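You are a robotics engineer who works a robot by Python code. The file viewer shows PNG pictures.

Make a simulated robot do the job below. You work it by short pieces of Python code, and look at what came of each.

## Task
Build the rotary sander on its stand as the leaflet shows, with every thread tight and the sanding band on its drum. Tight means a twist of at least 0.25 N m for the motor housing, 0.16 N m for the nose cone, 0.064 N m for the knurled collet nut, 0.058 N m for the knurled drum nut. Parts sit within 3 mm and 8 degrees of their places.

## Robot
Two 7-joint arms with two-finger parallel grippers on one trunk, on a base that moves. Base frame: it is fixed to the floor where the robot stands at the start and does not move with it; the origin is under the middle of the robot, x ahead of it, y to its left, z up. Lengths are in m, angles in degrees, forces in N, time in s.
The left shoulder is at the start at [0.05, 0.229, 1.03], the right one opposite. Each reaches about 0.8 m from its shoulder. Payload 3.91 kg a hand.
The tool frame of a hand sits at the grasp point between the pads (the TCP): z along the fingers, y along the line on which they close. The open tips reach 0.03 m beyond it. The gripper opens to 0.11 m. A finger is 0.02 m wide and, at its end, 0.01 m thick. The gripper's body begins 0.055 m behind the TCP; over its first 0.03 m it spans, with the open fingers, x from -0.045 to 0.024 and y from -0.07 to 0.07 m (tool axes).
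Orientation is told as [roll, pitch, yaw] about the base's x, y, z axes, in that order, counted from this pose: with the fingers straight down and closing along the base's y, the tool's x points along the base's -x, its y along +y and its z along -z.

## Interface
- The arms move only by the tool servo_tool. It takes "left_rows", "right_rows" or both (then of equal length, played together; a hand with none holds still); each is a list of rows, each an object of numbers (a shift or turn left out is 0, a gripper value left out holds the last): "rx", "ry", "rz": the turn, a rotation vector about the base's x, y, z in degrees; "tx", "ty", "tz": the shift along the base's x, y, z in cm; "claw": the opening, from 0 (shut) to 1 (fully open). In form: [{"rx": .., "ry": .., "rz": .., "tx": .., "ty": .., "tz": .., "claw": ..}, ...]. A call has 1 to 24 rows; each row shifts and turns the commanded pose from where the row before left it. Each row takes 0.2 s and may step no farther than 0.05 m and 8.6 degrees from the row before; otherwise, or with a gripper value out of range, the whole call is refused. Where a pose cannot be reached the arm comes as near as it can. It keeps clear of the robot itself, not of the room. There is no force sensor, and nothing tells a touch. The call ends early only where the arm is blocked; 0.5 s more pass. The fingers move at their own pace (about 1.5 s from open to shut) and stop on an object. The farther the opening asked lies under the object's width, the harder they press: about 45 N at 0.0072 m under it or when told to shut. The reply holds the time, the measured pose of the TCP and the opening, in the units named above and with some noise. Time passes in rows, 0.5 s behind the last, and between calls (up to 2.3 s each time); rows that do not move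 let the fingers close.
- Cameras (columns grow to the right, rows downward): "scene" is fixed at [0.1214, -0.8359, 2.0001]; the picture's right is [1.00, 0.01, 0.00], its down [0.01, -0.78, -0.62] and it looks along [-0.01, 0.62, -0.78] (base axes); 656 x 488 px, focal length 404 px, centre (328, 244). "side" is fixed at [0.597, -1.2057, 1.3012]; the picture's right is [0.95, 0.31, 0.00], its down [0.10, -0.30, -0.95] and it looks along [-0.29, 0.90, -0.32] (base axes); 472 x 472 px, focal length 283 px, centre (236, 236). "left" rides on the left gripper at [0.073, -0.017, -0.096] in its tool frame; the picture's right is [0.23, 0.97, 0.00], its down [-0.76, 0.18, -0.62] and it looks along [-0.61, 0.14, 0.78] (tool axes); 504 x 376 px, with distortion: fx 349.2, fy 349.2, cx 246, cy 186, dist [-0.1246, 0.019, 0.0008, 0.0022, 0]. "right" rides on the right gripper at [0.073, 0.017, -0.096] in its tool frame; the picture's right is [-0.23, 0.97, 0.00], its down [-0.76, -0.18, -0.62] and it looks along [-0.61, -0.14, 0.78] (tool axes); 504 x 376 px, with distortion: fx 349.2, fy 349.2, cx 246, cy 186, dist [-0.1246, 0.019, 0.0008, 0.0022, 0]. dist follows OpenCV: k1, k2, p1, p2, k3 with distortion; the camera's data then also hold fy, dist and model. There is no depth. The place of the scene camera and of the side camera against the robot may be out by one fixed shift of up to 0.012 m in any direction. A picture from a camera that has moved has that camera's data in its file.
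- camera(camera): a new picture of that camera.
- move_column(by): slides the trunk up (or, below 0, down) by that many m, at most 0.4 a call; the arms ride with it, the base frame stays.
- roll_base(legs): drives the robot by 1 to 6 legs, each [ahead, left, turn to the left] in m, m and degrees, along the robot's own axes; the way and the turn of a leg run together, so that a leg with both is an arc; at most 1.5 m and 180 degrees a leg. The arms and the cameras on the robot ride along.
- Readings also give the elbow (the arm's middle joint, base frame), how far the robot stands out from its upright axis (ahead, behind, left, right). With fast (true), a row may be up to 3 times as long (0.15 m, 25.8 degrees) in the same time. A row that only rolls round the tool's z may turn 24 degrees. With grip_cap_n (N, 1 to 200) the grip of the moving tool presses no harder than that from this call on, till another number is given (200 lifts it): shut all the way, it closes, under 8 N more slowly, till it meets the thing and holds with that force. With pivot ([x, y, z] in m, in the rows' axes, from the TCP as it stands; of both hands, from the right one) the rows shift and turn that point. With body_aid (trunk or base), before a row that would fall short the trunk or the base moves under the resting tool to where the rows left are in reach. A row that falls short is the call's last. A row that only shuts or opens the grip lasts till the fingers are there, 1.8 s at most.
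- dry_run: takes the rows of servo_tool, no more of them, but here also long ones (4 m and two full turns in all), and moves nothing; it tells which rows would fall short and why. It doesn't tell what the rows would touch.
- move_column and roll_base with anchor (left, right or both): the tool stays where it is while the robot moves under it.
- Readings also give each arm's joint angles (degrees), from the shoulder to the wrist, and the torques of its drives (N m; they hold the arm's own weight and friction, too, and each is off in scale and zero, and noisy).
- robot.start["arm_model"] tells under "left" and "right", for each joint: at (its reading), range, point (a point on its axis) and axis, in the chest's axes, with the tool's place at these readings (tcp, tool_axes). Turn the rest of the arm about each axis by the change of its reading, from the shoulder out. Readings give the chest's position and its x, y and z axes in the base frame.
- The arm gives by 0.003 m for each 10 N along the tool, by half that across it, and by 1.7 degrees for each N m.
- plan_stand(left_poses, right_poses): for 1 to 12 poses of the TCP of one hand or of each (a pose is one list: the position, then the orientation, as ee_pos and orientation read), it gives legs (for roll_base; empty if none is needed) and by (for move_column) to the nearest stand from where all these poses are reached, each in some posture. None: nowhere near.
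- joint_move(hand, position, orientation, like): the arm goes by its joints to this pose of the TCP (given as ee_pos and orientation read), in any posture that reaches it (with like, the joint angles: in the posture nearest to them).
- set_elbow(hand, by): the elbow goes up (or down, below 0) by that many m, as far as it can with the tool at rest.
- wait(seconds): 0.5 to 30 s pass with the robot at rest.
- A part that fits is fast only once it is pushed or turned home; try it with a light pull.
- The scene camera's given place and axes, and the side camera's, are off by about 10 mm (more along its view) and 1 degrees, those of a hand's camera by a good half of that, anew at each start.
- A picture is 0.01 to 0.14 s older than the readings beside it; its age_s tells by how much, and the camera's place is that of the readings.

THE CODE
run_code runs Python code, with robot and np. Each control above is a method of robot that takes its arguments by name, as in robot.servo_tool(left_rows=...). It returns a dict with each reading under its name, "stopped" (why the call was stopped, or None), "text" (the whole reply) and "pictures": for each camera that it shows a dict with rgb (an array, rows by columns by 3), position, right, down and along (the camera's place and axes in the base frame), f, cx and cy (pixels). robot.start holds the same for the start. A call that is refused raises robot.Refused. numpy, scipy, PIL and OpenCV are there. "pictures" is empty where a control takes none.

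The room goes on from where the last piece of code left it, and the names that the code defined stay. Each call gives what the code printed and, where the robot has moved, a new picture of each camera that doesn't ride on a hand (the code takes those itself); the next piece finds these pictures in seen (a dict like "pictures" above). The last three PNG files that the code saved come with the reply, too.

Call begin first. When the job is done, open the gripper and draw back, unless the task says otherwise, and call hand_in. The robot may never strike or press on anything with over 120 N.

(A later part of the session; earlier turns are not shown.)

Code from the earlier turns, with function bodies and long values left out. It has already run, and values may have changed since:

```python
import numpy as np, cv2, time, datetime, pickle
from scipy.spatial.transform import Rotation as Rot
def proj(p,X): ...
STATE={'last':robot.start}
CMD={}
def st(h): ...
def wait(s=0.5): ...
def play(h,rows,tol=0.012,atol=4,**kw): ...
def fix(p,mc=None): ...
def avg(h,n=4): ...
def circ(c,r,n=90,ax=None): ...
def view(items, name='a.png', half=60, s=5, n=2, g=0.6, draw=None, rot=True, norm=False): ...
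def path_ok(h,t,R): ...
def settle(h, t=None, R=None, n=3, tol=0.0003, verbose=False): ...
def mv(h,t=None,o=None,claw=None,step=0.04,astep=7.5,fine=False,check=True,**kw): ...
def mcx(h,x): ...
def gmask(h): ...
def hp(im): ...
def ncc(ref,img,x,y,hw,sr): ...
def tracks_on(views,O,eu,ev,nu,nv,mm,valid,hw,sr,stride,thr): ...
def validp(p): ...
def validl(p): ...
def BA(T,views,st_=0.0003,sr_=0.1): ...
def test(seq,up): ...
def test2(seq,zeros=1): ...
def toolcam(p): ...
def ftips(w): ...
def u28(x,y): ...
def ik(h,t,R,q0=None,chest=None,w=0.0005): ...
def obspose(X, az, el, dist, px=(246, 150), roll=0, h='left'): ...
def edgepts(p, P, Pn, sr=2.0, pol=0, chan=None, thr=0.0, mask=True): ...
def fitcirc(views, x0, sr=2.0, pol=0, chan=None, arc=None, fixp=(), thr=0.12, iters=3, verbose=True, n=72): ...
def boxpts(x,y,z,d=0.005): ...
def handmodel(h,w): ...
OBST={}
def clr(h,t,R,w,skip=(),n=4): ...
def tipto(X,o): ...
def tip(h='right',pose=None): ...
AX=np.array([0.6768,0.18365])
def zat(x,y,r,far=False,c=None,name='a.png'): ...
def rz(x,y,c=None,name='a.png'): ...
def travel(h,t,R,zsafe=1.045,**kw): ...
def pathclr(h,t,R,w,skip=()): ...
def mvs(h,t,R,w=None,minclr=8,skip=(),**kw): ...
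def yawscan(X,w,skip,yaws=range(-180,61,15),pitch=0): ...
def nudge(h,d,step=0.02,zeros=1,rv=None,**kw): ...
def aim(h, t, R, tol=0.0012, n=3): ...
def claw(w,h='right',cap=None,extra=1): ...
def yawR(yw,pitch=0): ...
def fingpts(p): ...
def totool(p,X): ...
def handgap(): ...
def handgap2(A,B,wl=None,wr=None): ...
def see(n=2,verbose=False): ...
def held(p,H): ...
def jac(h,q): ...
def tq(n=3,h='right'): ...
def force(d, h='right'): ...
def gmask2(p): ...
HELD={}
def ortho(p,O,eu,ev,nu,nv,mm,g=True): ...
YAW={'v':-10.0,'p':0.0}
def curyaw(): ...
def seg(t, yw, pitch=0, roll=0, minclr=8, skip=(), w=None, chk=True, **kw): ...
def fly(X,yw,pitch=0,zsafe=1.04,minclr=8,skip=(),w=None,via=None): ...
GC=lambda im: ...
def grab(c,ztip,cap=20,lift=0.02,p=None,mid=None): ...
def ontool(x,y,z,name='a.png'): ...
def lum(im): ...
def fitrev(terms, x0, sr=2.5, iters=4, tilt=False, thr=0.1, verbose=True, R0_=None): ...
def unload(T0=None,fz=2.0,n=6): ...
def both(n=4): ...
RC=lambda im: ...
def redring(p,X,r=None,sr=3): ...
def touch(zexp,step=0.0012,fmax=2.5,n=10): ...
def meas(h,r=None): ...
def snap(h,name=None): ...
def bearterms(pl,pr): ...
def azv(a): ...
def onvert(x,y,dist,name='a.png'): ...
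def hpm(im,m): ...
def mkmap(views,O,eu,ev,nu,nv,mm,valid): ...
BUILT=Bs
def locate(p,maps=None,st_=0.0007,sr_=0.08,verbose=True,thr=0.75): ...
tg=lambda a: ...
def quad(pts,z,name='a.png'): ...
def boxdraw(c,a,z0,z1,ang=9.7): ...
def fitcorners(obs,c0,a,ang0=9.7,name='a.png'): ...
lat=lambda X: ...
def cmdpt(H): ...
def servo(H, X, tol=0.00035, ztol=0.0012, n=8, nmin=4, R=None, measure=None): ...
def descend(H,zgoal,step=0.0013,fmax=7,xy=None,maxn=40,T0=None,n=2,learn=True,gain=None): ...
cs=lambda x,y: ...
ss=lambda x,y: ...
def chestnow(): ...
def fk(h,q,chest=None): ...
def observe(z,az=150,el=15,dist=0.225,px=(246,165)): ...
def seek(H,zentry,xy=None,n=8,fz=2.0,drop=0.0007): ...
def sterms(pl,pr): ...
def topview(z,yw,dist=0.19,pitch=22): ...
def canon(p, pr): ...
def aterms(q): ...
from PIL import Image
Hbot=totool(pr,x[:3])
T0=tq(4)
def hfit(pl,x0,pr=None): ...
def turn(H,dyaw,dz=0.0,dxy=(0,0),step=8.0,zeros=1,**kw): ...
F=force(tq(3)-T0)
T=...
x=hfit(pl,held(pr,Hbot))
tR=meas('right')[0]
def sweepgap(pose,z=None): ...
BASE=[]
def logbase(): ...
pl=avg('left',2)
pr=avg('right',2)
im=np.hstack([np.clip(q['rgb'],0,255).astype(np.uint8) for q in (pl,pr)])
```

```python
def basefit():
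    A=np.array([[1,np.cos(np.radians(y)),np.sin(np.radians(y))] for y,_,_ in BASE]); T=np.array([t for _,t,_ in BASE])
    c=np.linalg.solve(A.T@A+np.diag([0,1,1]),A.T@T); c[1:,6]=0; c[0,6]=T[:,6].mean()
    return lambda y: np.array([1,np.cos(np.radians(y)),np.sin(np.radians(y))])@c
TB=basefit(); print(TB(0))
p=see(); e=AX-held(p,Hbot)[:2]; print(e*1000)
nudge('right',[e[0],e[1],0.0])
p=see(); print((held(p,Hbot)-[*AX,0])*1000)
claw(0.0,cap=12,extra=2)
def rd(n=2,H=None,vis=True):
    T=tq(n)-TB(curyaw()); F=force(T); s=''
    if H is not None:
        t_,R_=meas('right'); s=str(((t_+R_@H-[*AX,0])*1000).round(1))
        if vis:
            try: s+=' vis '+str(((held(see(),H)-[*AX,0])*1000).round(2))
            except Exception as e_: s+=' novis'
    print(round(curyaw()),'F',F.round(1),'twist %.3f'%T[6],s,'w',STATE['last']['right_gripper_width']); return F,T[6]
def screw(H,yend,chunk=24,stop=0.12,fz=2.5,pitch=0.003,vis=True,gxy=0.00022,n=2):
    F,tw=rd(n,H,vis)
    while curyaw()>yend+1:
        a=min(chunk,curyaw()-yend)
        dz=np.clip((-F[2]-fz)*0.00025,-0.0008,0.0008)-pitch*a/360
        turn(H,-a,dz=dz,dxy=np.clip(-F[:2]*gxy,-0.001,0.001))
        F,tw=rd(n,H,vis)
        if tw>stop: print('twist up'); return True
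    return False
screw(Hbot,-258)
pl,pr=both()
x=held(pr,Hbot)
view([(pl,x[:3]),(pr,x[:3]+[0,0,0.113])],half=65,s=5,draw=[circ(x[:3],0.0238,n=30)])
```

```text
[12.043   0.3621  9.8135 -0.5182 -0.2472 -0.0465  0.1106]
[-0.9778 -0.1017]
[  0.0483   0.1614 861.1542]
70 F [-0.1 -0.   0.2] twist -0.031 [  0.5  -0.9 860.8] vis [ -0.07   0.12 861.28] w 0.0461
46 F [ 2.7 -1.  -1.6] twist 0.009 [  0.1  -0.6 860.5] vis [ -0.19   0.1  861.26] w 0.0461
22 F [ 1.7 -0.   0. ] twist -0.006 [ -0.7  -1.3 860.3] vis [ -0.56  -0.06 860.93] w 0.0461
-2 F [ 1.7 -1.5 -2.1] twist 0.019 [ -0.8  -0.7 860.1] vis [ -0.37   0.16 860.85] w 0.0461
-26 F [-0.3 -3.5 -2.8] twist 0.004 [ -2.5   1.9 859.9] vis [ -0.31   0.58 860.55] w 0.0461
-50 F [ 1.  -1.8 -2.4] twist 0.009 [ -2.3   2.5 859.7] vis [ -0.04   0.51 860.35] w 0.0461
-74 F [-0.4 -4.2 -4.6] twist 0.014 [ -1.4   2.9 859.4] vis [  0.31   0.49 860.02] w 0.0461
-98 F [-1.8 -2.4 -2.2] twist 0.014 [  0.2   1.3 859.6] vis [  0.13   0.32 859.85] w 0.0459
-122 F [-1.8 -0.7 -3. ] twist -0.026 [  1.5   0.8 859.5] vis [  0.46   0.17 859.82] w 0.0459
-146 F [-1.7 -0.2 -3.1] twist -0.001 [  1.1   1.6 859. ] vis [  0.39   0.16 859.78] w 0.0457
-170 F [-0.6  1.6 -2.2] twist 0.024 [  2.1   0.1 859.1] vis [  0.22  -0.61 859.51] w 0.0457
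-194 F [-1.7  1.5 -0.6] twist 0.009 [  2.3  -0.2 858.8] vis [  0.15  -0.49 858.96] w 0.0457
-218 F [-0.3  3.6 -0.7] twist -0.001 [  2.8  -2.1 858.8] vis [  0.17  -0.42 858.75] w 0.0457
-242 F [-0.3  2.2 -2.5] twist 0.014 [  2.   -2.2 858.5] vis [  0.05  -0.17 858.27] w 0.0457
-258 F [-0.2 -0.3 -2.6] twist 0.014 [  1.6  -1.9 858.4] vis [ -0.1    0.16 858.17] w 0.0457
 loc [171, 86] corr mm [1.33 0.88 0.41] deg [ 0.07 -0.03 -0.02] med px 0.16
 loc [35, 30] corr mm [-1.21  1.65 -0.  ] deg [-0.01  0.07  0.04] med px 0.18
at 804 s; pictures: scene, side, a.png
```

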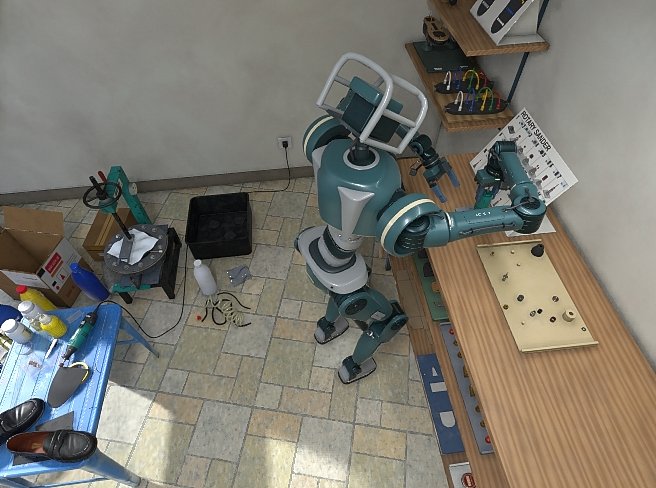

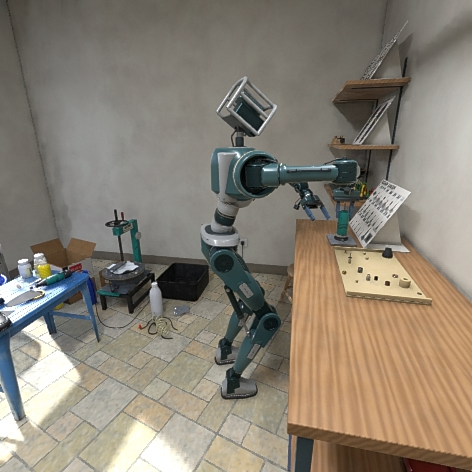

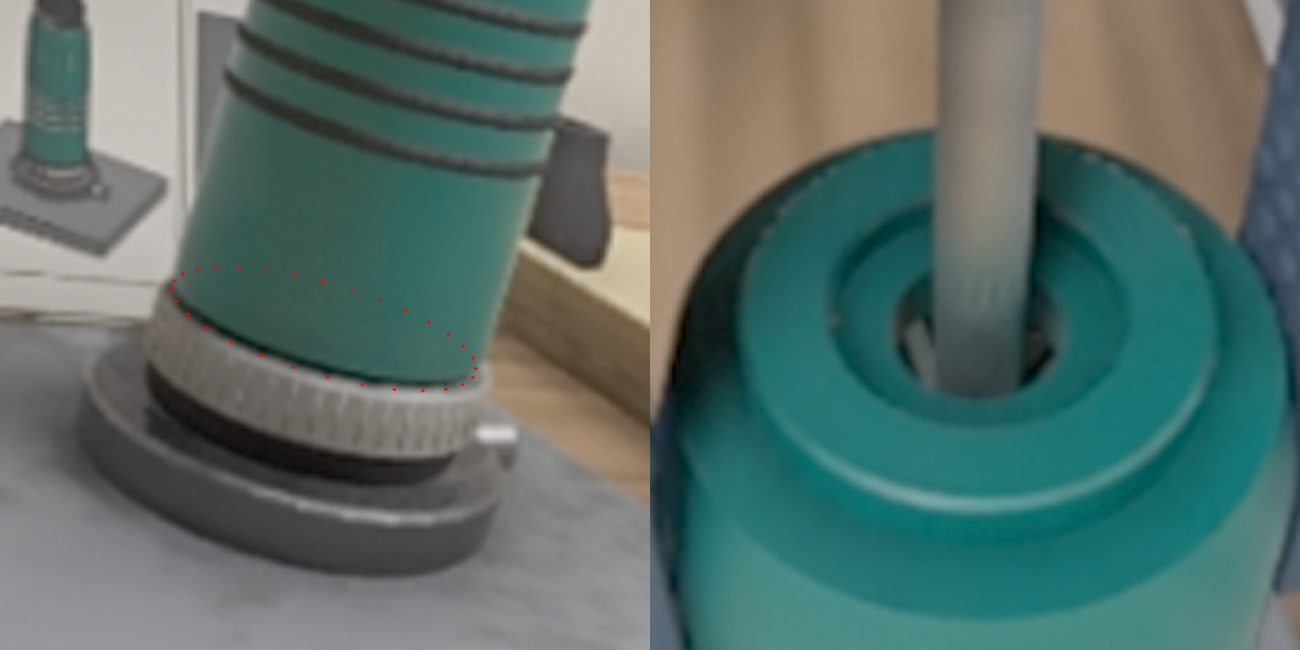

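```python
DEL=np.array([0.0019,-0.0003,0.0])
def backswing(H,w,yto=70,log=True,up=0.0012):
    nudge('right',[0,0,up]); claw(w,extra=1)
    if log: BASE.clear(); logbase()
    while curyaw()<yto-4:
        turn(H-DEL,min(48 if log else 160,yto-curyaw()))
        if log: logbase()
def screw(H,yend,chunk=24,stop=0.12,fz=2.5,pitch=0.003,vis=True,gxy=0.00022,n=2):
    F,tw=rd(n,H,vis)
    while curyaw()>yend+1:
        a=min(chunk,curyaw()-yend)
        dz=np.clip((-F[2]-fz)*0.00025,-0.0008,0.0008)-pitch*a/360
        turn(H-DEL,-a,dz=dz,dxy=np.clip(-F[:2]*gxy,-0.001,0.001))
        F,tw=rd(n,H,vis)
        if tw>stop: print('twist up'); return True
    return False
backswing(Hbot,0.060)
TB=basefit()
p=see(); e=AX-held(p,Hbot)[:2]; print(e*1000)
nudge('right',[e[0],e[1],0.0])
p=see(); print((held(p,Hbot)-[*AX,0])*1000)
claw(0.0,cap=12,extra=2)
screw(Hbot,-258,chunk=16,stop=0.08)
pl,pr=both()
x=held(pr,Hbot)
view([(pl,x[:3]),(pr,x[:3]+[0,0,0.113])],half=65,s=5)
```

```text
-258 [12.12  0.88  9.67 -0.75 -0.25 -0.02  0.08] [  1.3   0.3 859.3] [93.6, 26.7, -96.5, 85.0, -86.4, 85.5, 165.9]
-210 [12.04  0.2   9.77 -0.64 -0.26 -0.02  0.11] [  2.9   2.6 858. ] [92.7, 26.6, -95.2, 84.6, -87.2, 86.3, 117.6]
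-162 [11.7  -0.1   9.79 -0.62 -0.26 -0.08  0.09] [  2.4   4.1 858.2] [92.0, 26.8, -94.8, 84.9, -87.9, 86.4, 69.7]
-114 [11.82  0.66  9.88 -0.53 -0.27 -0.04  0.1 ] [  1.    3.5 857.1] [91.3, 27.1, -93.8, 85.3, -88.7, 87.0, 21.9]
-66 [11.8   0.42  9.75 -0.32 -0.25 -0.05  0.1 ] [ -0.4   2.7 859.6] [90.8, 27.0, -93.0, 85.0, -89.2, 87.5, -26.1]
-18 [12.16 -0.1   9.7  -0.4  -0.2  -0.05  0.12] [ -1.3   2.2 858.8] [90.2, 27.2, -92.3, 85.3, -89.7, 87.7, -74.1]
30 [12.04  0.62  9.91 -0.04 -0.22 -0.06  0.12] [ -1.2  -0.8 858.4] [89.9, 26.9, -91.8, 84.8, -90.0, 88.4, -122.3]
70 [12.03 -0.04  9.72 -0.44 -0.24 -0.02  0.15] [  0.1  -1.1 858.1] [89.7, 26.9, -92.2, 84.9, -90.2, 87.7, -161.9]
[-0.1247 -1.2307]
[  0.1401   0.1677 857.896 ]
70 F [ 0.1 -0.1 -0.1] twist -0.028 [  0.4  -0.8 857.8] vis [ -0.01   0.03 857.9 ] w 0.0468
54 F [-0.   0.1  0. ] twist -0.033 [ -0.1  -0.6 857.7] vis [ -0.06   0.03 857.88] w 0.0468
38 F [-0.2  0.3 -2.8] twist 0.007 [ -0.2  -0.2 857.5] vis [ -0.09   0.07 857.97] w 0.0468
22 F [-0.6  0.4 -4.5] twist 0.027 [ -0.6  -0.  857.4] vis [  0.22   0.21 857.77] w 0.0468
6 F [ 1.1  0.1 -2.6] twist 0.022 [ -1.3   0.4 857.4] vis [ -0.32   0.07 857.57] w 0.0468
-10 F [-0.2 -0.5 -3. ] twist 0.012 [ -1.5   0.4 857.3] vis [ -0.15   0.21 857.42] w 0.0468
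-26 F [-0.1  0.1 -2.3] twist -0.023 [ -1.3   0.6 857.2] vis [ -0.03   0.27 857.2 ] w 0.0468
-42 F [ 1.6  0.4 -2.2] twist 0.012 [ -1.3   1.1 857.1] vis [ -0.01   0.34 857.16] w 0.0468
-58 F [ 1.6  0.6 -4.1] twist 0.032 [ -1.    1.6 856.9] vis [ -0.16   0.47 856.99] w 0.0468
-74 F [ 0.4 -0.5  0. ] twist -0.008 [ -0.2   2.6 856.9] vis [ -0.04   0.4  856.68] w 0.0467
-90 F [-0.1 -0.   0.1] twist 0.002 [  0.2   2.3 856.8] vis [  0.     0.4  856.66] w 0.0467
-106 F [-0.1  0.1 -2.5] twist 0.012 [  0.8   2.8 856.7] vis [  0.2    0.32 856.56] w 0.0467
-122 F [ 0.   0.1 -2.5] twist 0.027 [  1.3   1.4 856.2] vis [  0.29  -0.14 856.58] w 0.0467
-138 F [-1.4  0.1 -4.5] twist 0.007 [  1.7   1.5 856.2] vis [  0.42   0.   856.52] w 0.0467
-154 F [ 1.6  0.2 -2.4] twist 0.012 [  1.8   1.2 856.1] vis [  0.4   -0.22 856.45] w 0.0467
-170 F [ 0.3  0.2 -4. ] twist 0.002 [  2.2   0.7 856. ] vis [  0.21  -0.21 856.48] w 0.0467
-186 F [-0.1 -2.1 -1.9] twist 0.007 [  2.4   0.4 855.9] vis [  0.43  -0.17 856.32] w 0.0467
-202 F [-1.4 -1.  -3.1] twist 0.042 [  1.8  -0.1 856.4] vis [  0.62  -0.13 855.89] w 0.0467
-218 F [-1.7 -1.3 -3.2] twist 0.002 [  1.5  -0.3 856.2] vis [  0.47  -0.05 855.77] w 0.0468
-234 F [-0.4 -0.9 -3. ] twist 0.027 [  1.2  -0.8 856. ] vis [  0.05   0.15 855.41] w 0.0466
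-250 F [-0.2  1.5 -0.3] twist 0.057 [  1.   -1.4 855.9] vis [  0.16   0.05 855.35] w 0.0467
-258 F [ 1.4  0.9 -1.6] twist 0.112 [  0.9  -1.5 855.2] vis [  0.    -0.2  855.25] w 0.0467
twist up
 loc [172, 81] corr mm [1.31 0.87 0.45] deg [ 0.07 -0.04 -0.02] med px 0.16
 loc [35, 28] corr mm [-0.44  0.96  0.09] deg [0.02 0.03 0.04] med px 0.16
at 849 s; pictures: scene, side, a.png
```

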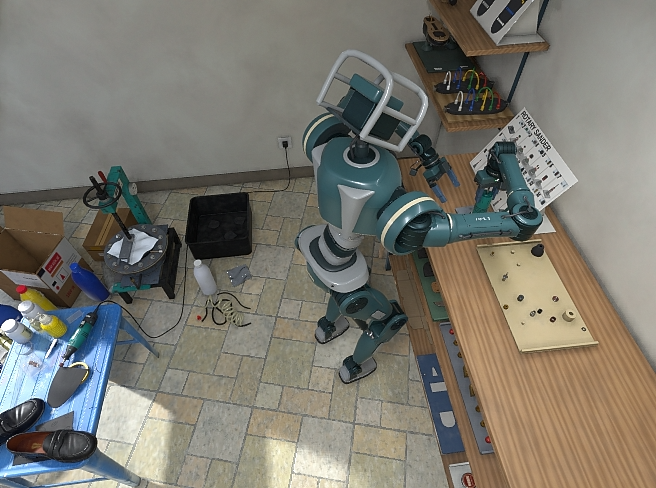

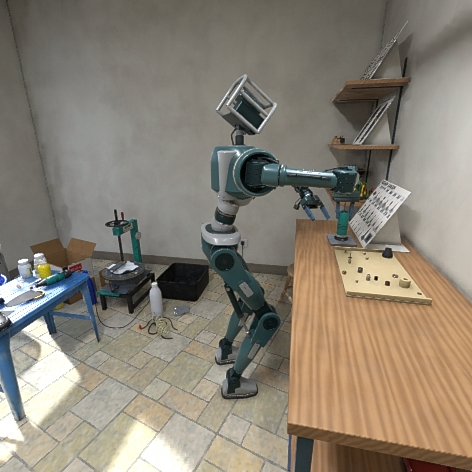

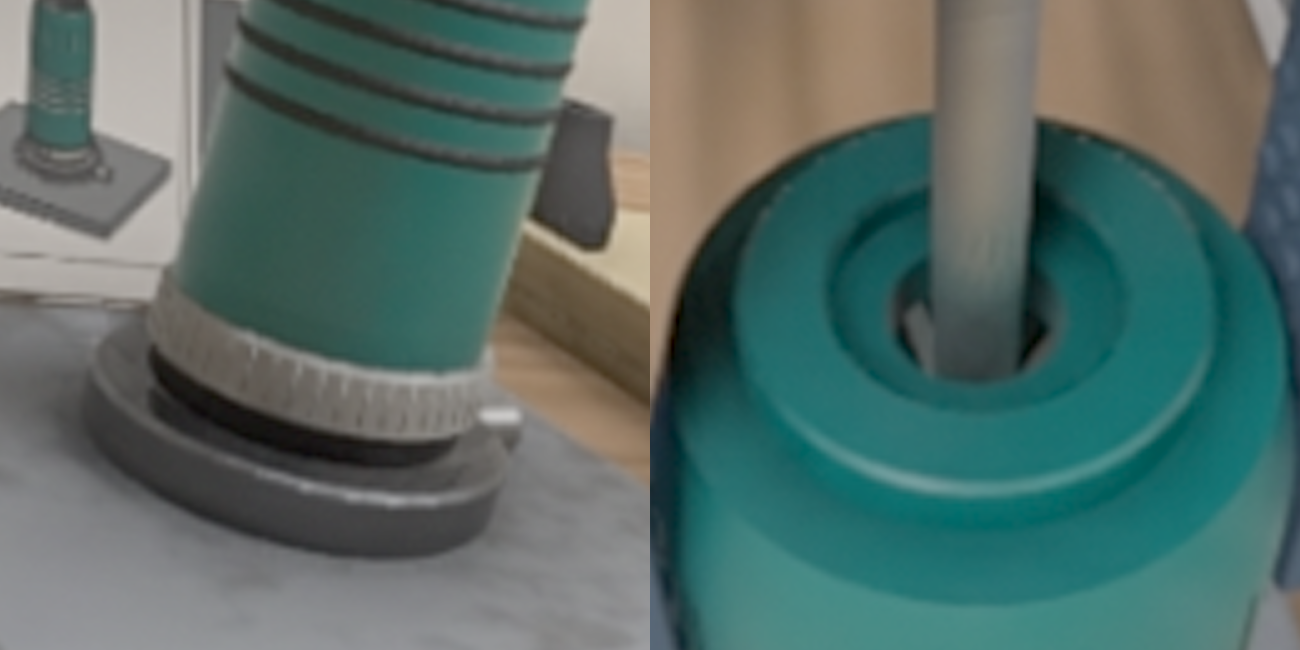

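```python
print({k:v for k,v in STATE['last'].items() if 'chest' in k})
backswing(Hbot,0.060,yto=-150,log=False)
p=see(); e=AX-held(p,Hbot)[:2]; print(e*1000)
nudge('right',[e[0],e[1],0.0])
Tz=tq(8); print('free',Tz)
TBold=TB; off=Tz-TB(curyaw()); TB=lambda y,f=TBold,o=off: f(y)+o
claw(0.0,cap=16,extra=2)
screw(Hbot,-240,chunk=6,stop=0.33,n=3,fz=1.5)
pl,pr=both()
x=held(pr,Hbot)
view([(pl,x[:3]),(pr,x[:3]+[0,0,0.113])],half=65,s=5)
```

```text
{'chest position': [0.1796, 0.023, 1.173], 'chest axes': [[0.8655, 0.5009, 0.0004], [-0.5009, 0.8655, -0.0001], [-0.0004, -0.0002, 1.0]]}
[-1.5372 -0.069 ]
free [12.0862  0.42    9.7837  0.2038 -0.255  -0.0413  0.0825]
-150 F [-1.6 -0.1 -0. ] twist 0.008 [  2.4   0.9 854.1] vis [  0.62  -0.31 855.14] w 0.0466
-156 F [-1.9 -0.2  0.1] twist 0.108 [  2.    0.9 854. ] vis [  0.06  -0.36 855.13] w 0.0461
-162 F [-0.2  0.  -0.3] twist 0.051 [  1.9   0.8 854. ] vis [  0.22  -0.29 855.06] w 0.0462
-168 F [-0.2 -0.  -2.8] twist -0.036 [  2.3   1.  853.9] vis [  0.27  -0.29 855.  ] w 0.0456
-174 F [-1.8 -0.4 -1. ] twist 0.191 [  2.4   0.4 853.9] vis [  0.38  -0.22 855.  ] w 0.0456
-180 F [ 0.   0.1 -2.8] twist 0.224 [  2.4   0.5 853.9] vis [  0.03  -0.2  854.8 ] w 0.0459
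-186 F [ 1.9 -0.2 -0.4] twist 0.261 [  2.3   0.5 854. ] vis [ -0.62  -0.18 854.99] w 0.0456
-192 F [ 0.6 -2.2 -0.3] twist 0.221 [  2.5   0.8 854. ] vis [ -0.41   0.08 854.98] w 0.0464
-198 F [ 1.8 -0.6 -2.4] twist 0.141 [  1.7   0.6 853.9] vis [ -1.15   0.37 854.85] w 0.0465
-204 F [-0.8  0.3 -2.8] twist 0.058 [  2.3   0.6 854.3] vis [  0.35  -0.1  854.75] w 0.0461
-210 F [ 1.2 -1.6 -1. ] twist 0.264 [  0.8   0.9 854.8] vis [ -1.68   0.92 854.79] w 0.0459
-215 F [-0.1  0.8 -0.3] twist 0.178 [  1.5  -0.3 853.4] vis [ -0.19   0.41 854.73] w 0.0466
-222 F [-0.3 -0.6 -0.5] twist 0.168 [ -0.    0.4 854.9] vis [ -1.21   0.94 854.8 ] w 0.0463
-228 F [ 1.2 -1.8 -2.5] twist 0.048 [ -0.8   0.5 853.9] vis [ -2.19   2.15 854.81] w 0.0457
-234 F [ 0.  -0.4 -3.2] twist 0.194 [  0.2   0.2 854. ] vis [ -0.97   1.24 854.6 ] w 0.046
-240 F [-0.1  0.  -0.7] twist 0.191 [  0.2  -0.1 854.1] vis [ -0.94   1.14 854.39] w 0.0464
 loc [165, 81] corr mm [1.38 0.86 0.43] deg [ 0.08 -0.04 -0.01] med px 0.18
 loc [44, 47] corr mm [-0.97  1.05  0.49] deg [0.01 0.09 0.01] med px 0.17
at 885 s; pictures: scene, side, a.png
```

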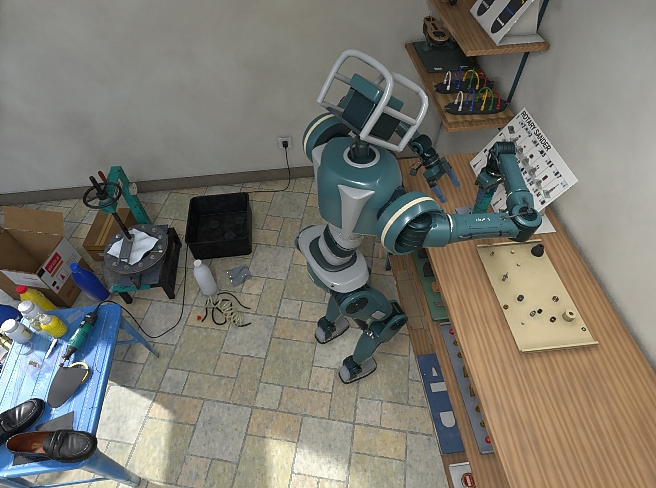

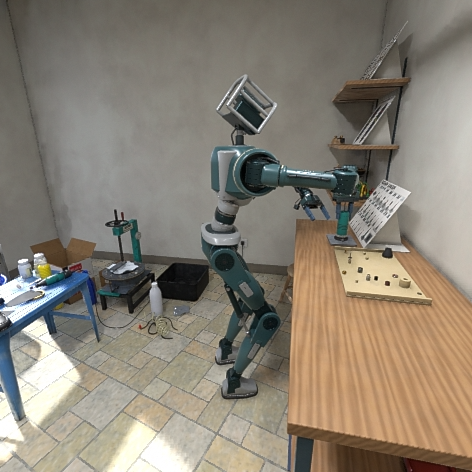

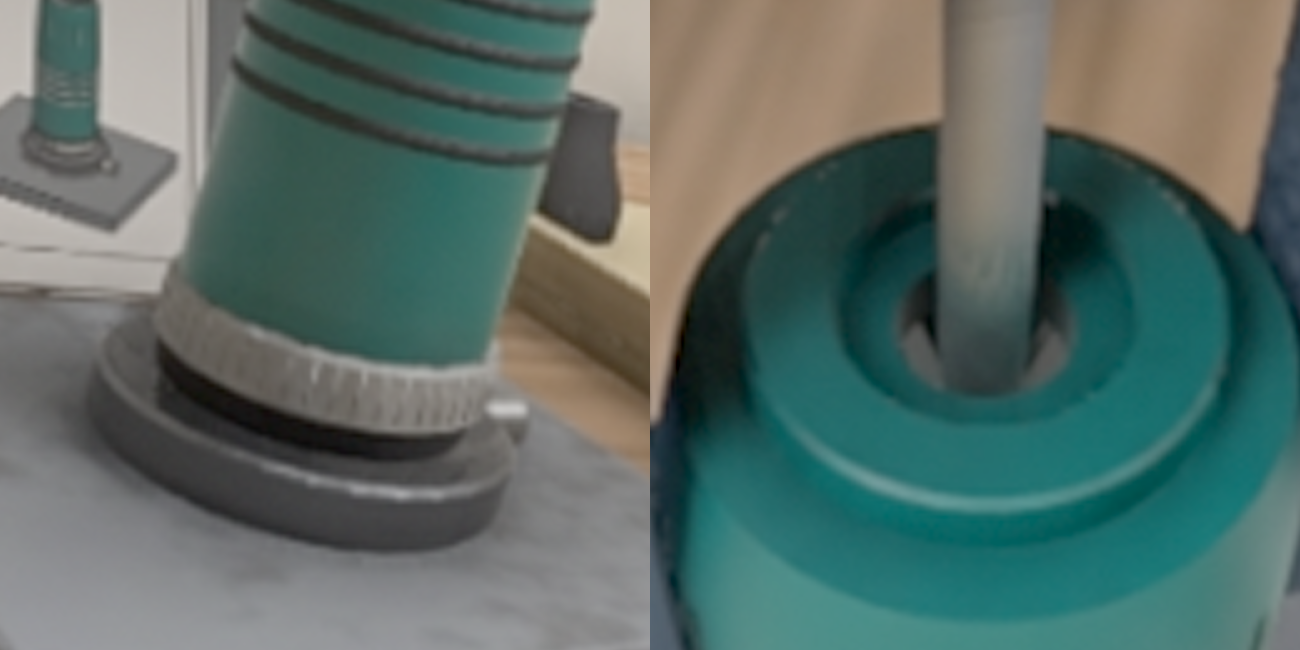

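```python
from scipy.ndimage import map_coordinates, gaussian_filter1d
def unwrap(p,r,z0,z1,a0,a1,da=0.25,nz=40,c=None):
    c=AX if c is None else c
    A,Z=np.meshgrid(np.radians(np.arange(a0,a1,da)),np.linspace(z1,z0,nz))
    P=np.c_[c[0]+r*np.cos(A.ravel()),c[1]+r*np.sin(A.ravel()),Z.ravel()]
    uv=proj(fix(p),P)
    return np.stack([map_coordinates(p['rgb'][...,k].astype(float),[uv[:,1],uv[:,0]],order=1).reshape(A.shape) for k in range(3)],-1)
backswing(Hbot,0.060,yto=-195,log=False)
p=see(); e=AX-held(p,Hbot)[:2]; print(e*1000)
nudge('right',[e[0],e[1],0.0])
Tz=tq(8); print('free',Tz)
off=Tz-TBold(curyaw()); TB=lambda y,f=TBold,o=off: f(y)+o
claw(0.0,cap=35,extra=2)
S=[]
def strip():
    q=avg('left',2); q=locate(q,verbose=False) or q
    return q
rd(3,Hbot)
pl,pr=both(2); S.append(unwrap(pl,0.0238,0.92,0.95,90,210,nz=40))
for i in range(4):
    turn(Hbot-DEL,-3); F,tw=rd(4,Hbot)
    pl,pr=both(2); S.append(unwrap(pl,0.0238,0.92,0.95,90,210,nz=40))
    if tw>0.35: break
im=np.vstack(S); Image.fromarray(np.clip((im/255)**0.6*255,0,255).astype(np.uint8)).resize((im.shape[1]*2,im.shape[0]*3)).save('a.png')
```

```text
[ 0.7472 -0.3703]
free [12.0325  0.325   9.7575  0.405  -0.2412 -0.035   0.0887]
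-195 F [ 0.5  2.2 -0. ] twist 0.021 [  1.4  -1.6 855.6] vis [  0.44  -0.63 855.26] w 0.0461
 loc [169, 75] corr mm [1.34 0.89 0.41] deg [ 0.07 -0.03 -0.02] med px 0.16
 loc [110, 3] corr mm [-0.71  0.33 -0.31] deg [-0.01  0.04  0.01] med px 0.17
-198 F [0.3 2.2 0.3] twist 0.291 [  1.2  -1.6 855.6] vis [  0.3   -0.57 855.19] w 0.0461
 loc [168, 76] corr mm [1.39 0.91 0.39] deg [ 0.06 -0.04 -0.03] med px 0.15
 loc [111, 3] corr mm [-0.85  0.31  0.24] deg [-0.01  0.03  0.05] med px 0.15
-201 F [ 0.4 -0.3  5.7] twist 0.234 [  1.   -1.7 855.5] vis [  0.23  -0.56 855.22] w 0.0461
 loc [165, 78] corr mm [1.37 0.83 0.33] deg [ 0.06 -0.05 -0.01] med px 0.16
 loc [113, 6] corr mm [-1.09  1.13  0.05] deg [0.02 0.06 0.03] med px 0.17
-204 F [1.  2.8 4. ] twist 0.311 [  1.1  -0.4 855.4] vis [  0.56  -0.57 855.26] w 0.0461
 loc [167, 76] corr mm [1.37 0.81 0.41] deg [ 0.08 -0.04 -0.  ] med px 0.15
 loc [112, 10] corr mm [-1.06 -0.12 -0.03] deg [-0.04  0.03  0.04] med px 0.17
-207 F [-0.3  1.9  3.9] twist 0.311 [  1.   -0.5 855.5] vis [  0.19  -0.49 855.33] w 0.046
 loc [169, 75] corr mm [1.31 0.82 0.45] deg [ 0.07 -0.04 -0.01] med px 0.18
 loc [106, 11] corr mm [-0.32  0.12  0.27] deg [-0.01  0.02  0.02] med px 0.16
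at 905 s; pictures: scene, side, a.png
```

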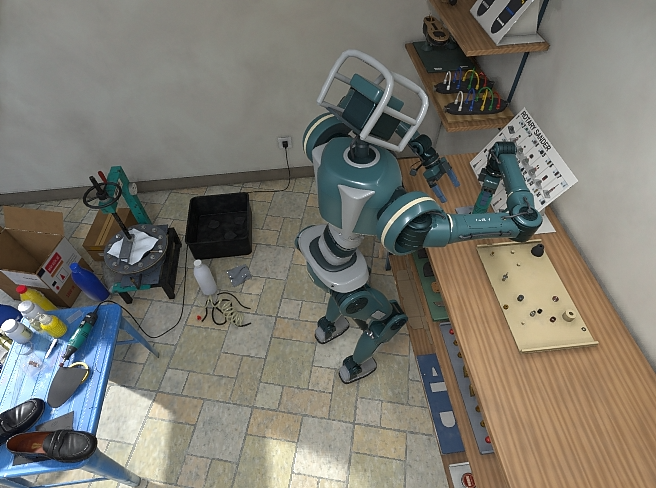

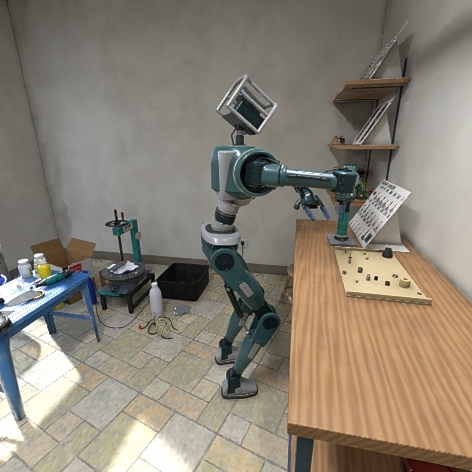

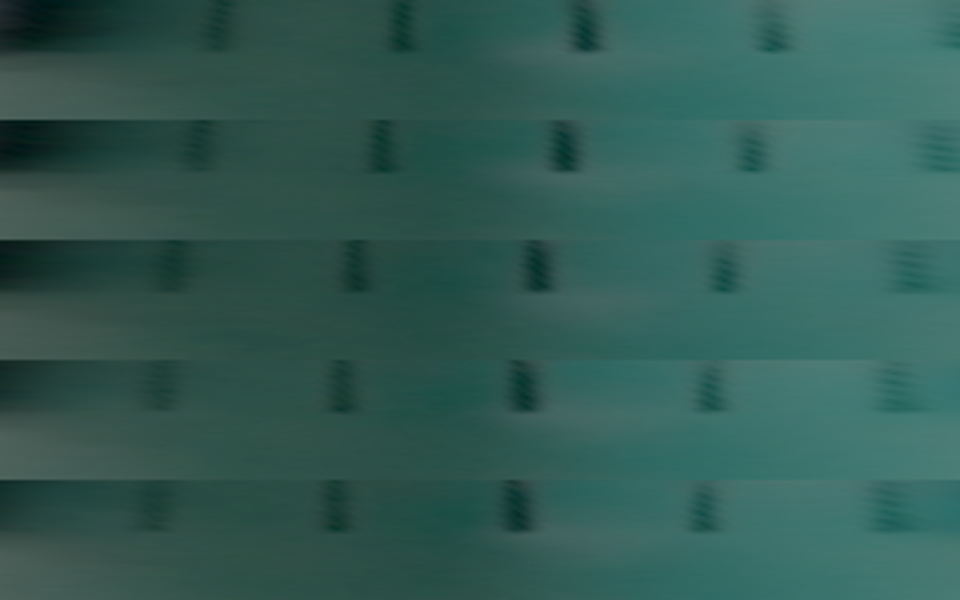

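```python
S=S[-1:]
for i in range(4):
    turn(Hbot-DEL,-3,dz=-0.0003,dxy=(0,-0.0002)); F,tw=rd(4,Hbot)
    pl,pr=both(2); S.append(unwrap(pl,0.0238,0.92,0.95,90,210,nz=40))
    print(STATE['last']['right_orientation'])
    if tw>0.37: break
im=np.vstack(S); Image.fromarray(np.clip((im/255)**0.6*255,0,255).astype(np.uint8)).resize((im.shape[1]*2,im.shape[0]*3)).save('a.png')
```

```text
-210 F [-0.8  2.6  3.9] twist 0.239 [  1.9  -1.1 855.6] vis [  1.09  -0.87 855.41] w 0.0461
 loc [167, 76] corr mm [1.34 0.82 0.39] deg [ 0.08 -0.03 -0.01] med px 0.16
 loc [102, 15] corr mm [-0.72  0.26 -0.07] deg [-0.    0.02  0.03] med px 0.15
[0.0, 0.2, 149.8]
-213 F [0.6 3.7 2. ] twist 0.209 [  1.2  -0.9 855.6] vis [  0.31  -0.63 855.45] w 0.0459
 loc [170, 76] corr mm [1.28 0.88 0.42] deg [ 0.07 -0.03 -0.02] med px 0.18
 loc [95, 19] corr mm [-1.   -0.07  0.32] deg [ 0.02  0.04 -0.02] med px 0.16
[0.1, 0.4, 147.0]
-216 F [0.3 2.5 1.2] twist 0.201 [  2.    1.  854.9] vis [ -0.51   0.27 855.44] w 0.0456
 loc [168, 78] corr mm [1.4  0.81 0.37] deg [ 0.07 -0.04 -0.01] med px 0.14
 loc [86, 25] corr mm [-1.48 -0.41 -0.01] deg [0.03 0.03 0.1 ] med px 0.19
[0.0, 0.2, 143.9]
-219 F [ 2.7 -2.7 -1.6] twist 0.251 [ -0.2   0.4 855.6] vis [ -1.31   0.77 855.55] w 0.0455
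 loc [168, 82] corr mm [1.3  0.84 0.41] deg [ 0.07 -0.03 -0.01] med px 0.16
 loc [78, 34] corr mm [-1.    0.24  0.12] deg [0.   0.04 0.01] med px 0.21
[0.0, 0.1, 141.3]
at 913 s; pictures: scene, side, a.png
```

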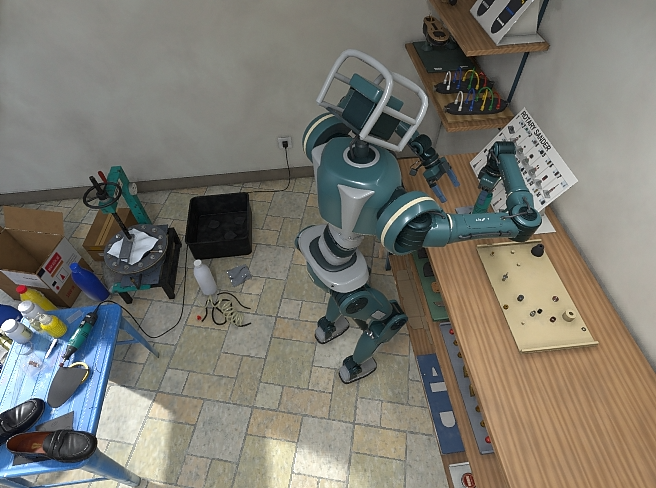

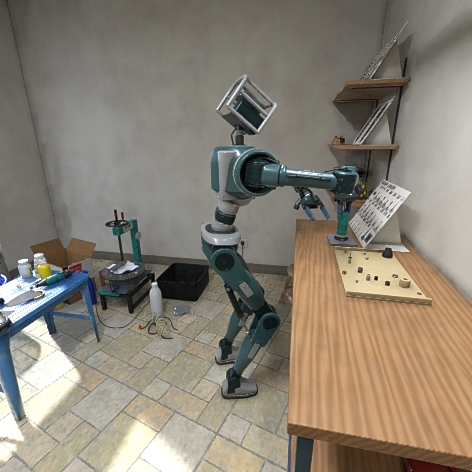

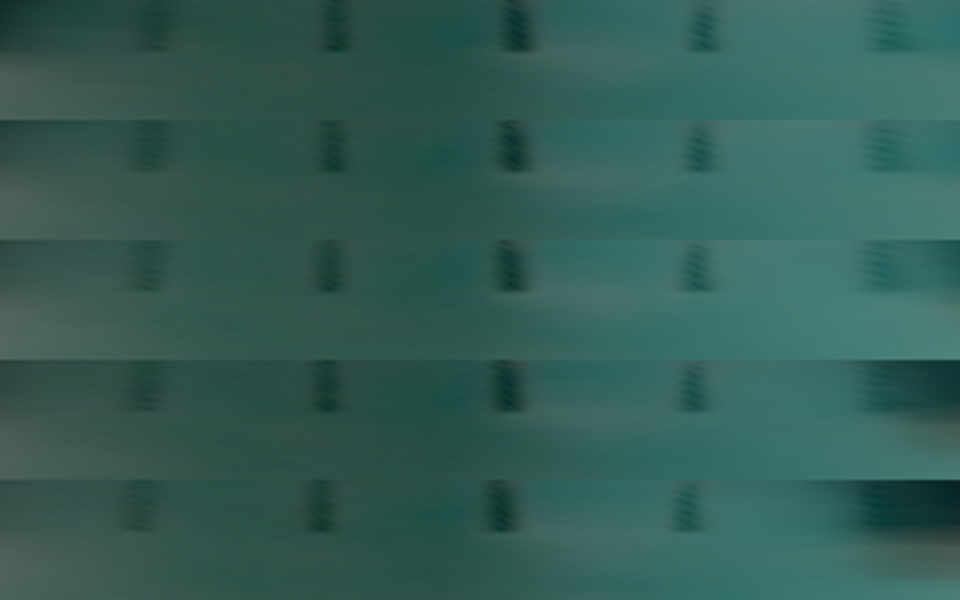

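```python
backswing(Hbot,0.060,yto=-198,log=False,up=0.0)
p=see(); e=AX-held(p,Hbot)[:2]; print(e*1000)
nudge('right',[e[0],e[1],-0.002])
Tz=tq(8); print('free',Tz)
claw(0.0,cap=200,extra=2)
S=[]; pl,pr=both(2); S.append(unwrap(pl,0.0238,0.92,0.95,90,210,nz=40))
def series(n=5):
    o=[STATE['last']['right_joint torques'][6]-Tz[6]]
    for i in range(n): wait(0.5); o.append(STATE['last']['right_joint torques'][6]-Tz[6])
    return np.array(o)
for i in range(3):
    turn(Hbot-DEL,-4,zeros=0); s=series(); print(curyaw(),s.round(2),STATE['last']['right_gripper_width'])
    pl,pr=both(2); S.append(unwrap(pl,0.0238,0.92,0.95,90,210,nz=40))
    if s[:2].mean()>0.40: break
im=np.vstack(S); Image.fromarray(np.clip((im/255)**0.6*255,0,255).astype(np.uint8)).resize((im.shape[1]*2,im.shape[0]*3)).save('a.png')
```

```text
[ 0.1038 -0.0631]
free [12.0175  0.47    9.7837  0.4088 -0.265  -0.0412  0.0937]
 loc [167, 78] corr mm [1.37 0.78 0.37] deg [ 0.06 -0.04 -0.01] med px 0.16
 loc [109, 3] corr mm [-1.19 -0.34 -0.06] deg [-0.05  0.06 -0.  ] med px 0.16
-201.60034906709097 [0.58 0.46 0.41 0.3  0.25 0.23] 0.0454
 loc [168, 80] corr mm [1.37 0.89 0.39] deg [ 0.07 -0.04 -0.02] med px 0.16
 loc [110, 6] corr mm [-1.61  0.39  0.83] deg [0.04 0.06 0.01] med px 0.19
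at 925 s; pictures: scene, side, a.png
```

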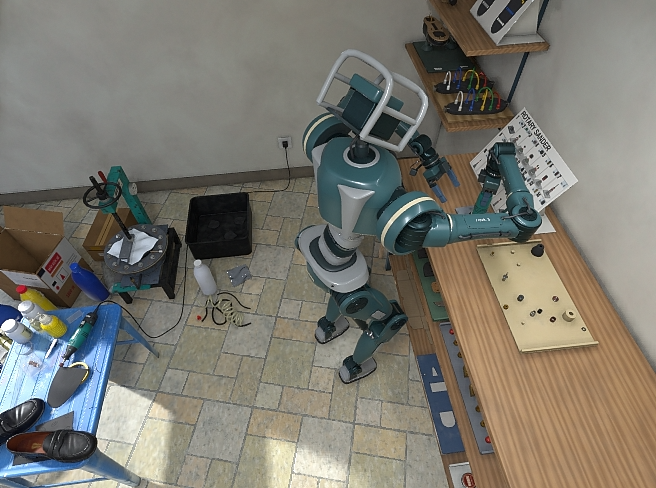

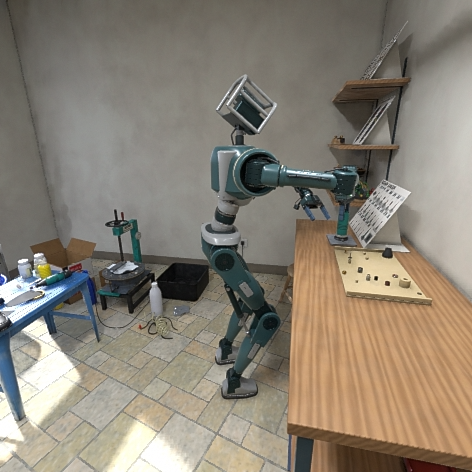

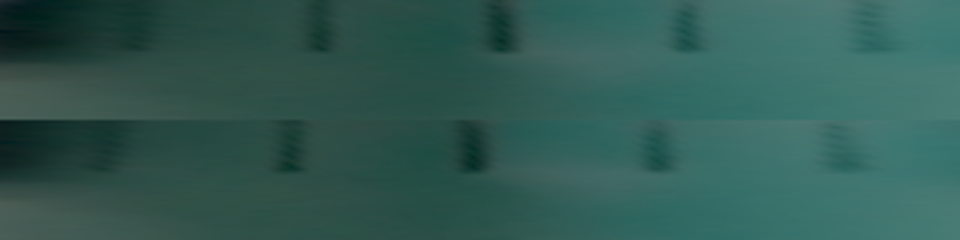

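```python
claw(0.064,cap=20,extra=1)
HELD['right']=[]
BUILT[:]=[(0.033,0.8333,0.8433),(0.026,0.849,0.857),(0.025,0.85,0.966),(0.0165,0.96,0.971),(0.004,0.96,1.015)]
nudge('right',[0,0,0.045],step=0.015)
turn(-DEL,-210-curyaw())
nudge('right',[0,0,0.03],step=0.015)
observe(0.975,el=12,dist=0.225)
pl,pr=both()
print(OBST['stack'],OBST['arm'],OBST['spindle'])
x0=np.array([*AX,0.969])
f=fitcirc([pl,pr],(*x0,0.016),sr=3); f2=fitcirc([pr],(f[0],f[1],f[2],0.0097),sr=3,fixp=(2,))
view([(pl,x0),(pr,x0)],half=65,s=5,draw=[circ(f[:3],f[3],n=30),circ(f2[:3],f2[3],n=30)])
```

```text
left t 929.6 pos [0.5917 0.2427 1.006 ] ori [-8.8, -43.8, -30.0] w 0.1101 err mm [0. 0. 0.] deg [0.1 0.1 0.1] q [97.0, 34.0, -101.8, 107.1, -86.1, 36.3, -171.7]
 loc [23, 110] corr mm [ 1.3  -0.61 -0.07] deg [ 0.08  0.   -0.06] med px 0.13
 loc [70, 39] corr mm [-1.26 -0.21 -0.79] deg [0.04 0.04 0.04] med px 0.16
(np.float64(0.6768), np.float64(0.18365), 0.02, 0.935) (0.8695, -0.239, 0.017, 0.853) (np.float64(0.6768), np.float64(0.18365), 0.004, 1.015)
circle [0.6763 0.1842 0.9695 0.0163] n 95 med px 0.14
circle [0.6762 0.1841 0.9695 0.0101] n 64 med px 0.14
at 930 s; pictures: scene, side, a.png
```

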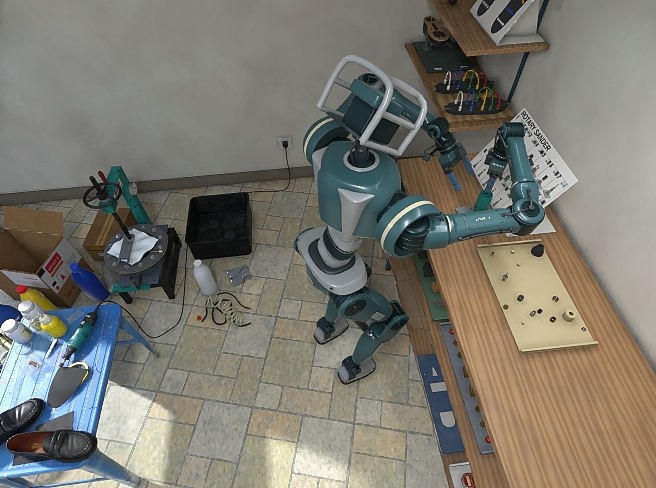

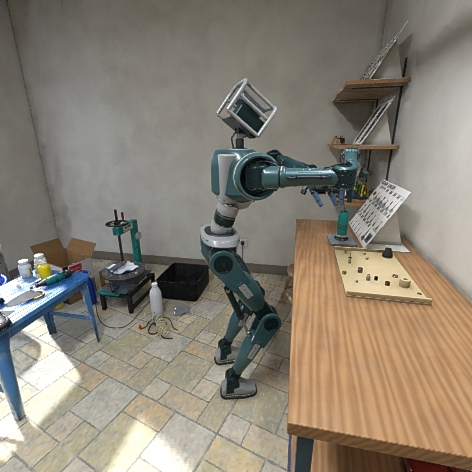

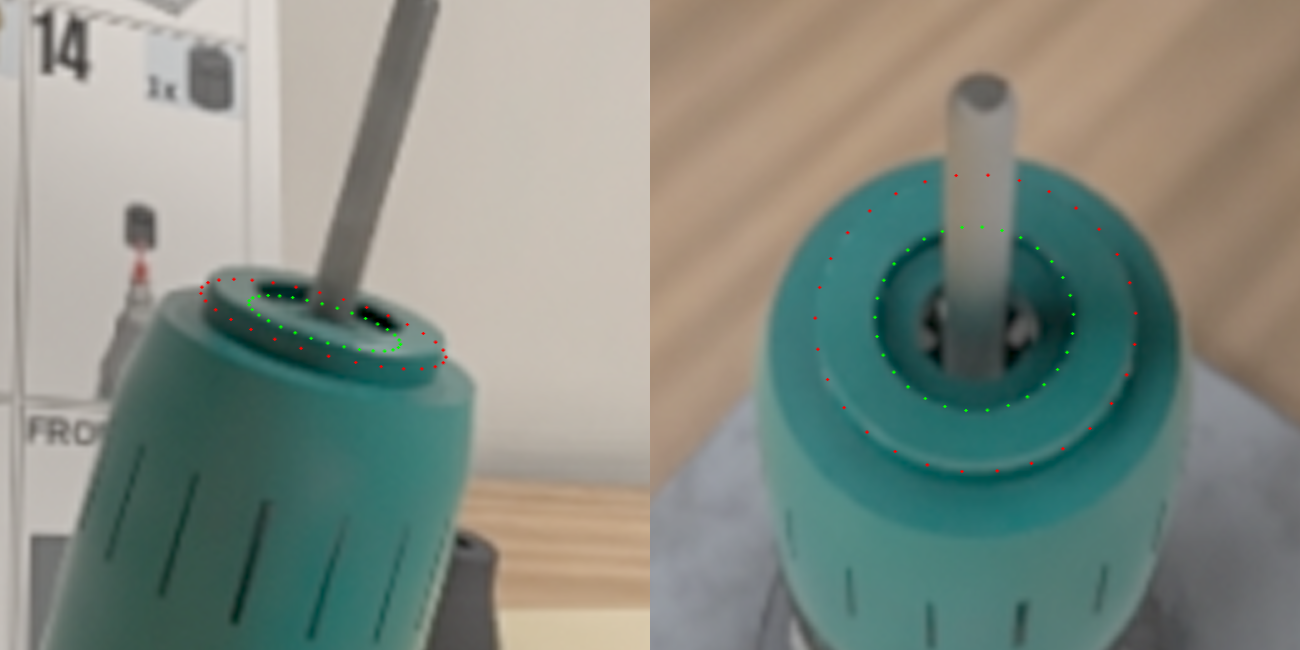

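```python
x0=np.array([*AX,0.9712])
f=fitrev([(pl,'c',0,0.0158,(100,180),0),(pl,'c',0,0.0101,(110,180),0),(pr,'c',0,0.0100,(0,150),0),(pl,'s',(0.008,0.038),0.003,1,0),(pl,'s',(0.008,0.038),0.003,-1,0),(pr,'s',(0.01,0.038),0.003,1,0),(pr,'s',(0.01,0.038),0.003,-1,0)],x0,sr=1.5)
view([(pl,x0+[0,0,0.018]),(pr,x0+[0,0,0.01])],half=55,s=6,draw=[circ(f[:3],0.0158,n=30),circ(f[:3],0.01,n=30),circ([f[0],f[1],1.0138],0.0025,n=12),circ(f[:3]-[0,0,0.003],0.0055,n=20)])
im=np.clip(pl['rgb'],0,255).astype(np.uint8)
Image.fromarray(im[::-1,::-1][:,:300]).resize((1200,1504),Image.LANCZOS).save('b.png')
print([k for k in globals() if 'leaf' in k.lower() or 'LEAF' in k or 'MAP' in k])
import os; print(sorted(os.listdir('.'))[:80])
```

```text
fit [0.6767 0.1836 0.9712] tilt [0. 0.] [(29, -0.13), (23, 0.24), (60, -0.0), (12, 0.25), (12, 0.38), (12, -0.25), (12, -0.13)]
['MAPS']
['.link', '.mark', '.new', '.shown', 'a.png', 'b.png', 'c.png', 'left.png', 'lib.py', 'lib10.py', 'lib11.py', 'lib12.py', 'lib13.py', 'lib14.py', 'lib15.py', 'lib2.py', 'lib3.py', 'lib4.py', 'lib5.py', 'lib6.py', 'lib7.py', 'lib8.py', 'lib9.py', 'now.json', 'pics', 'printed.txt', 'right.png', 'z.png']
at 930 s; pictures: a.png, b.png
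```

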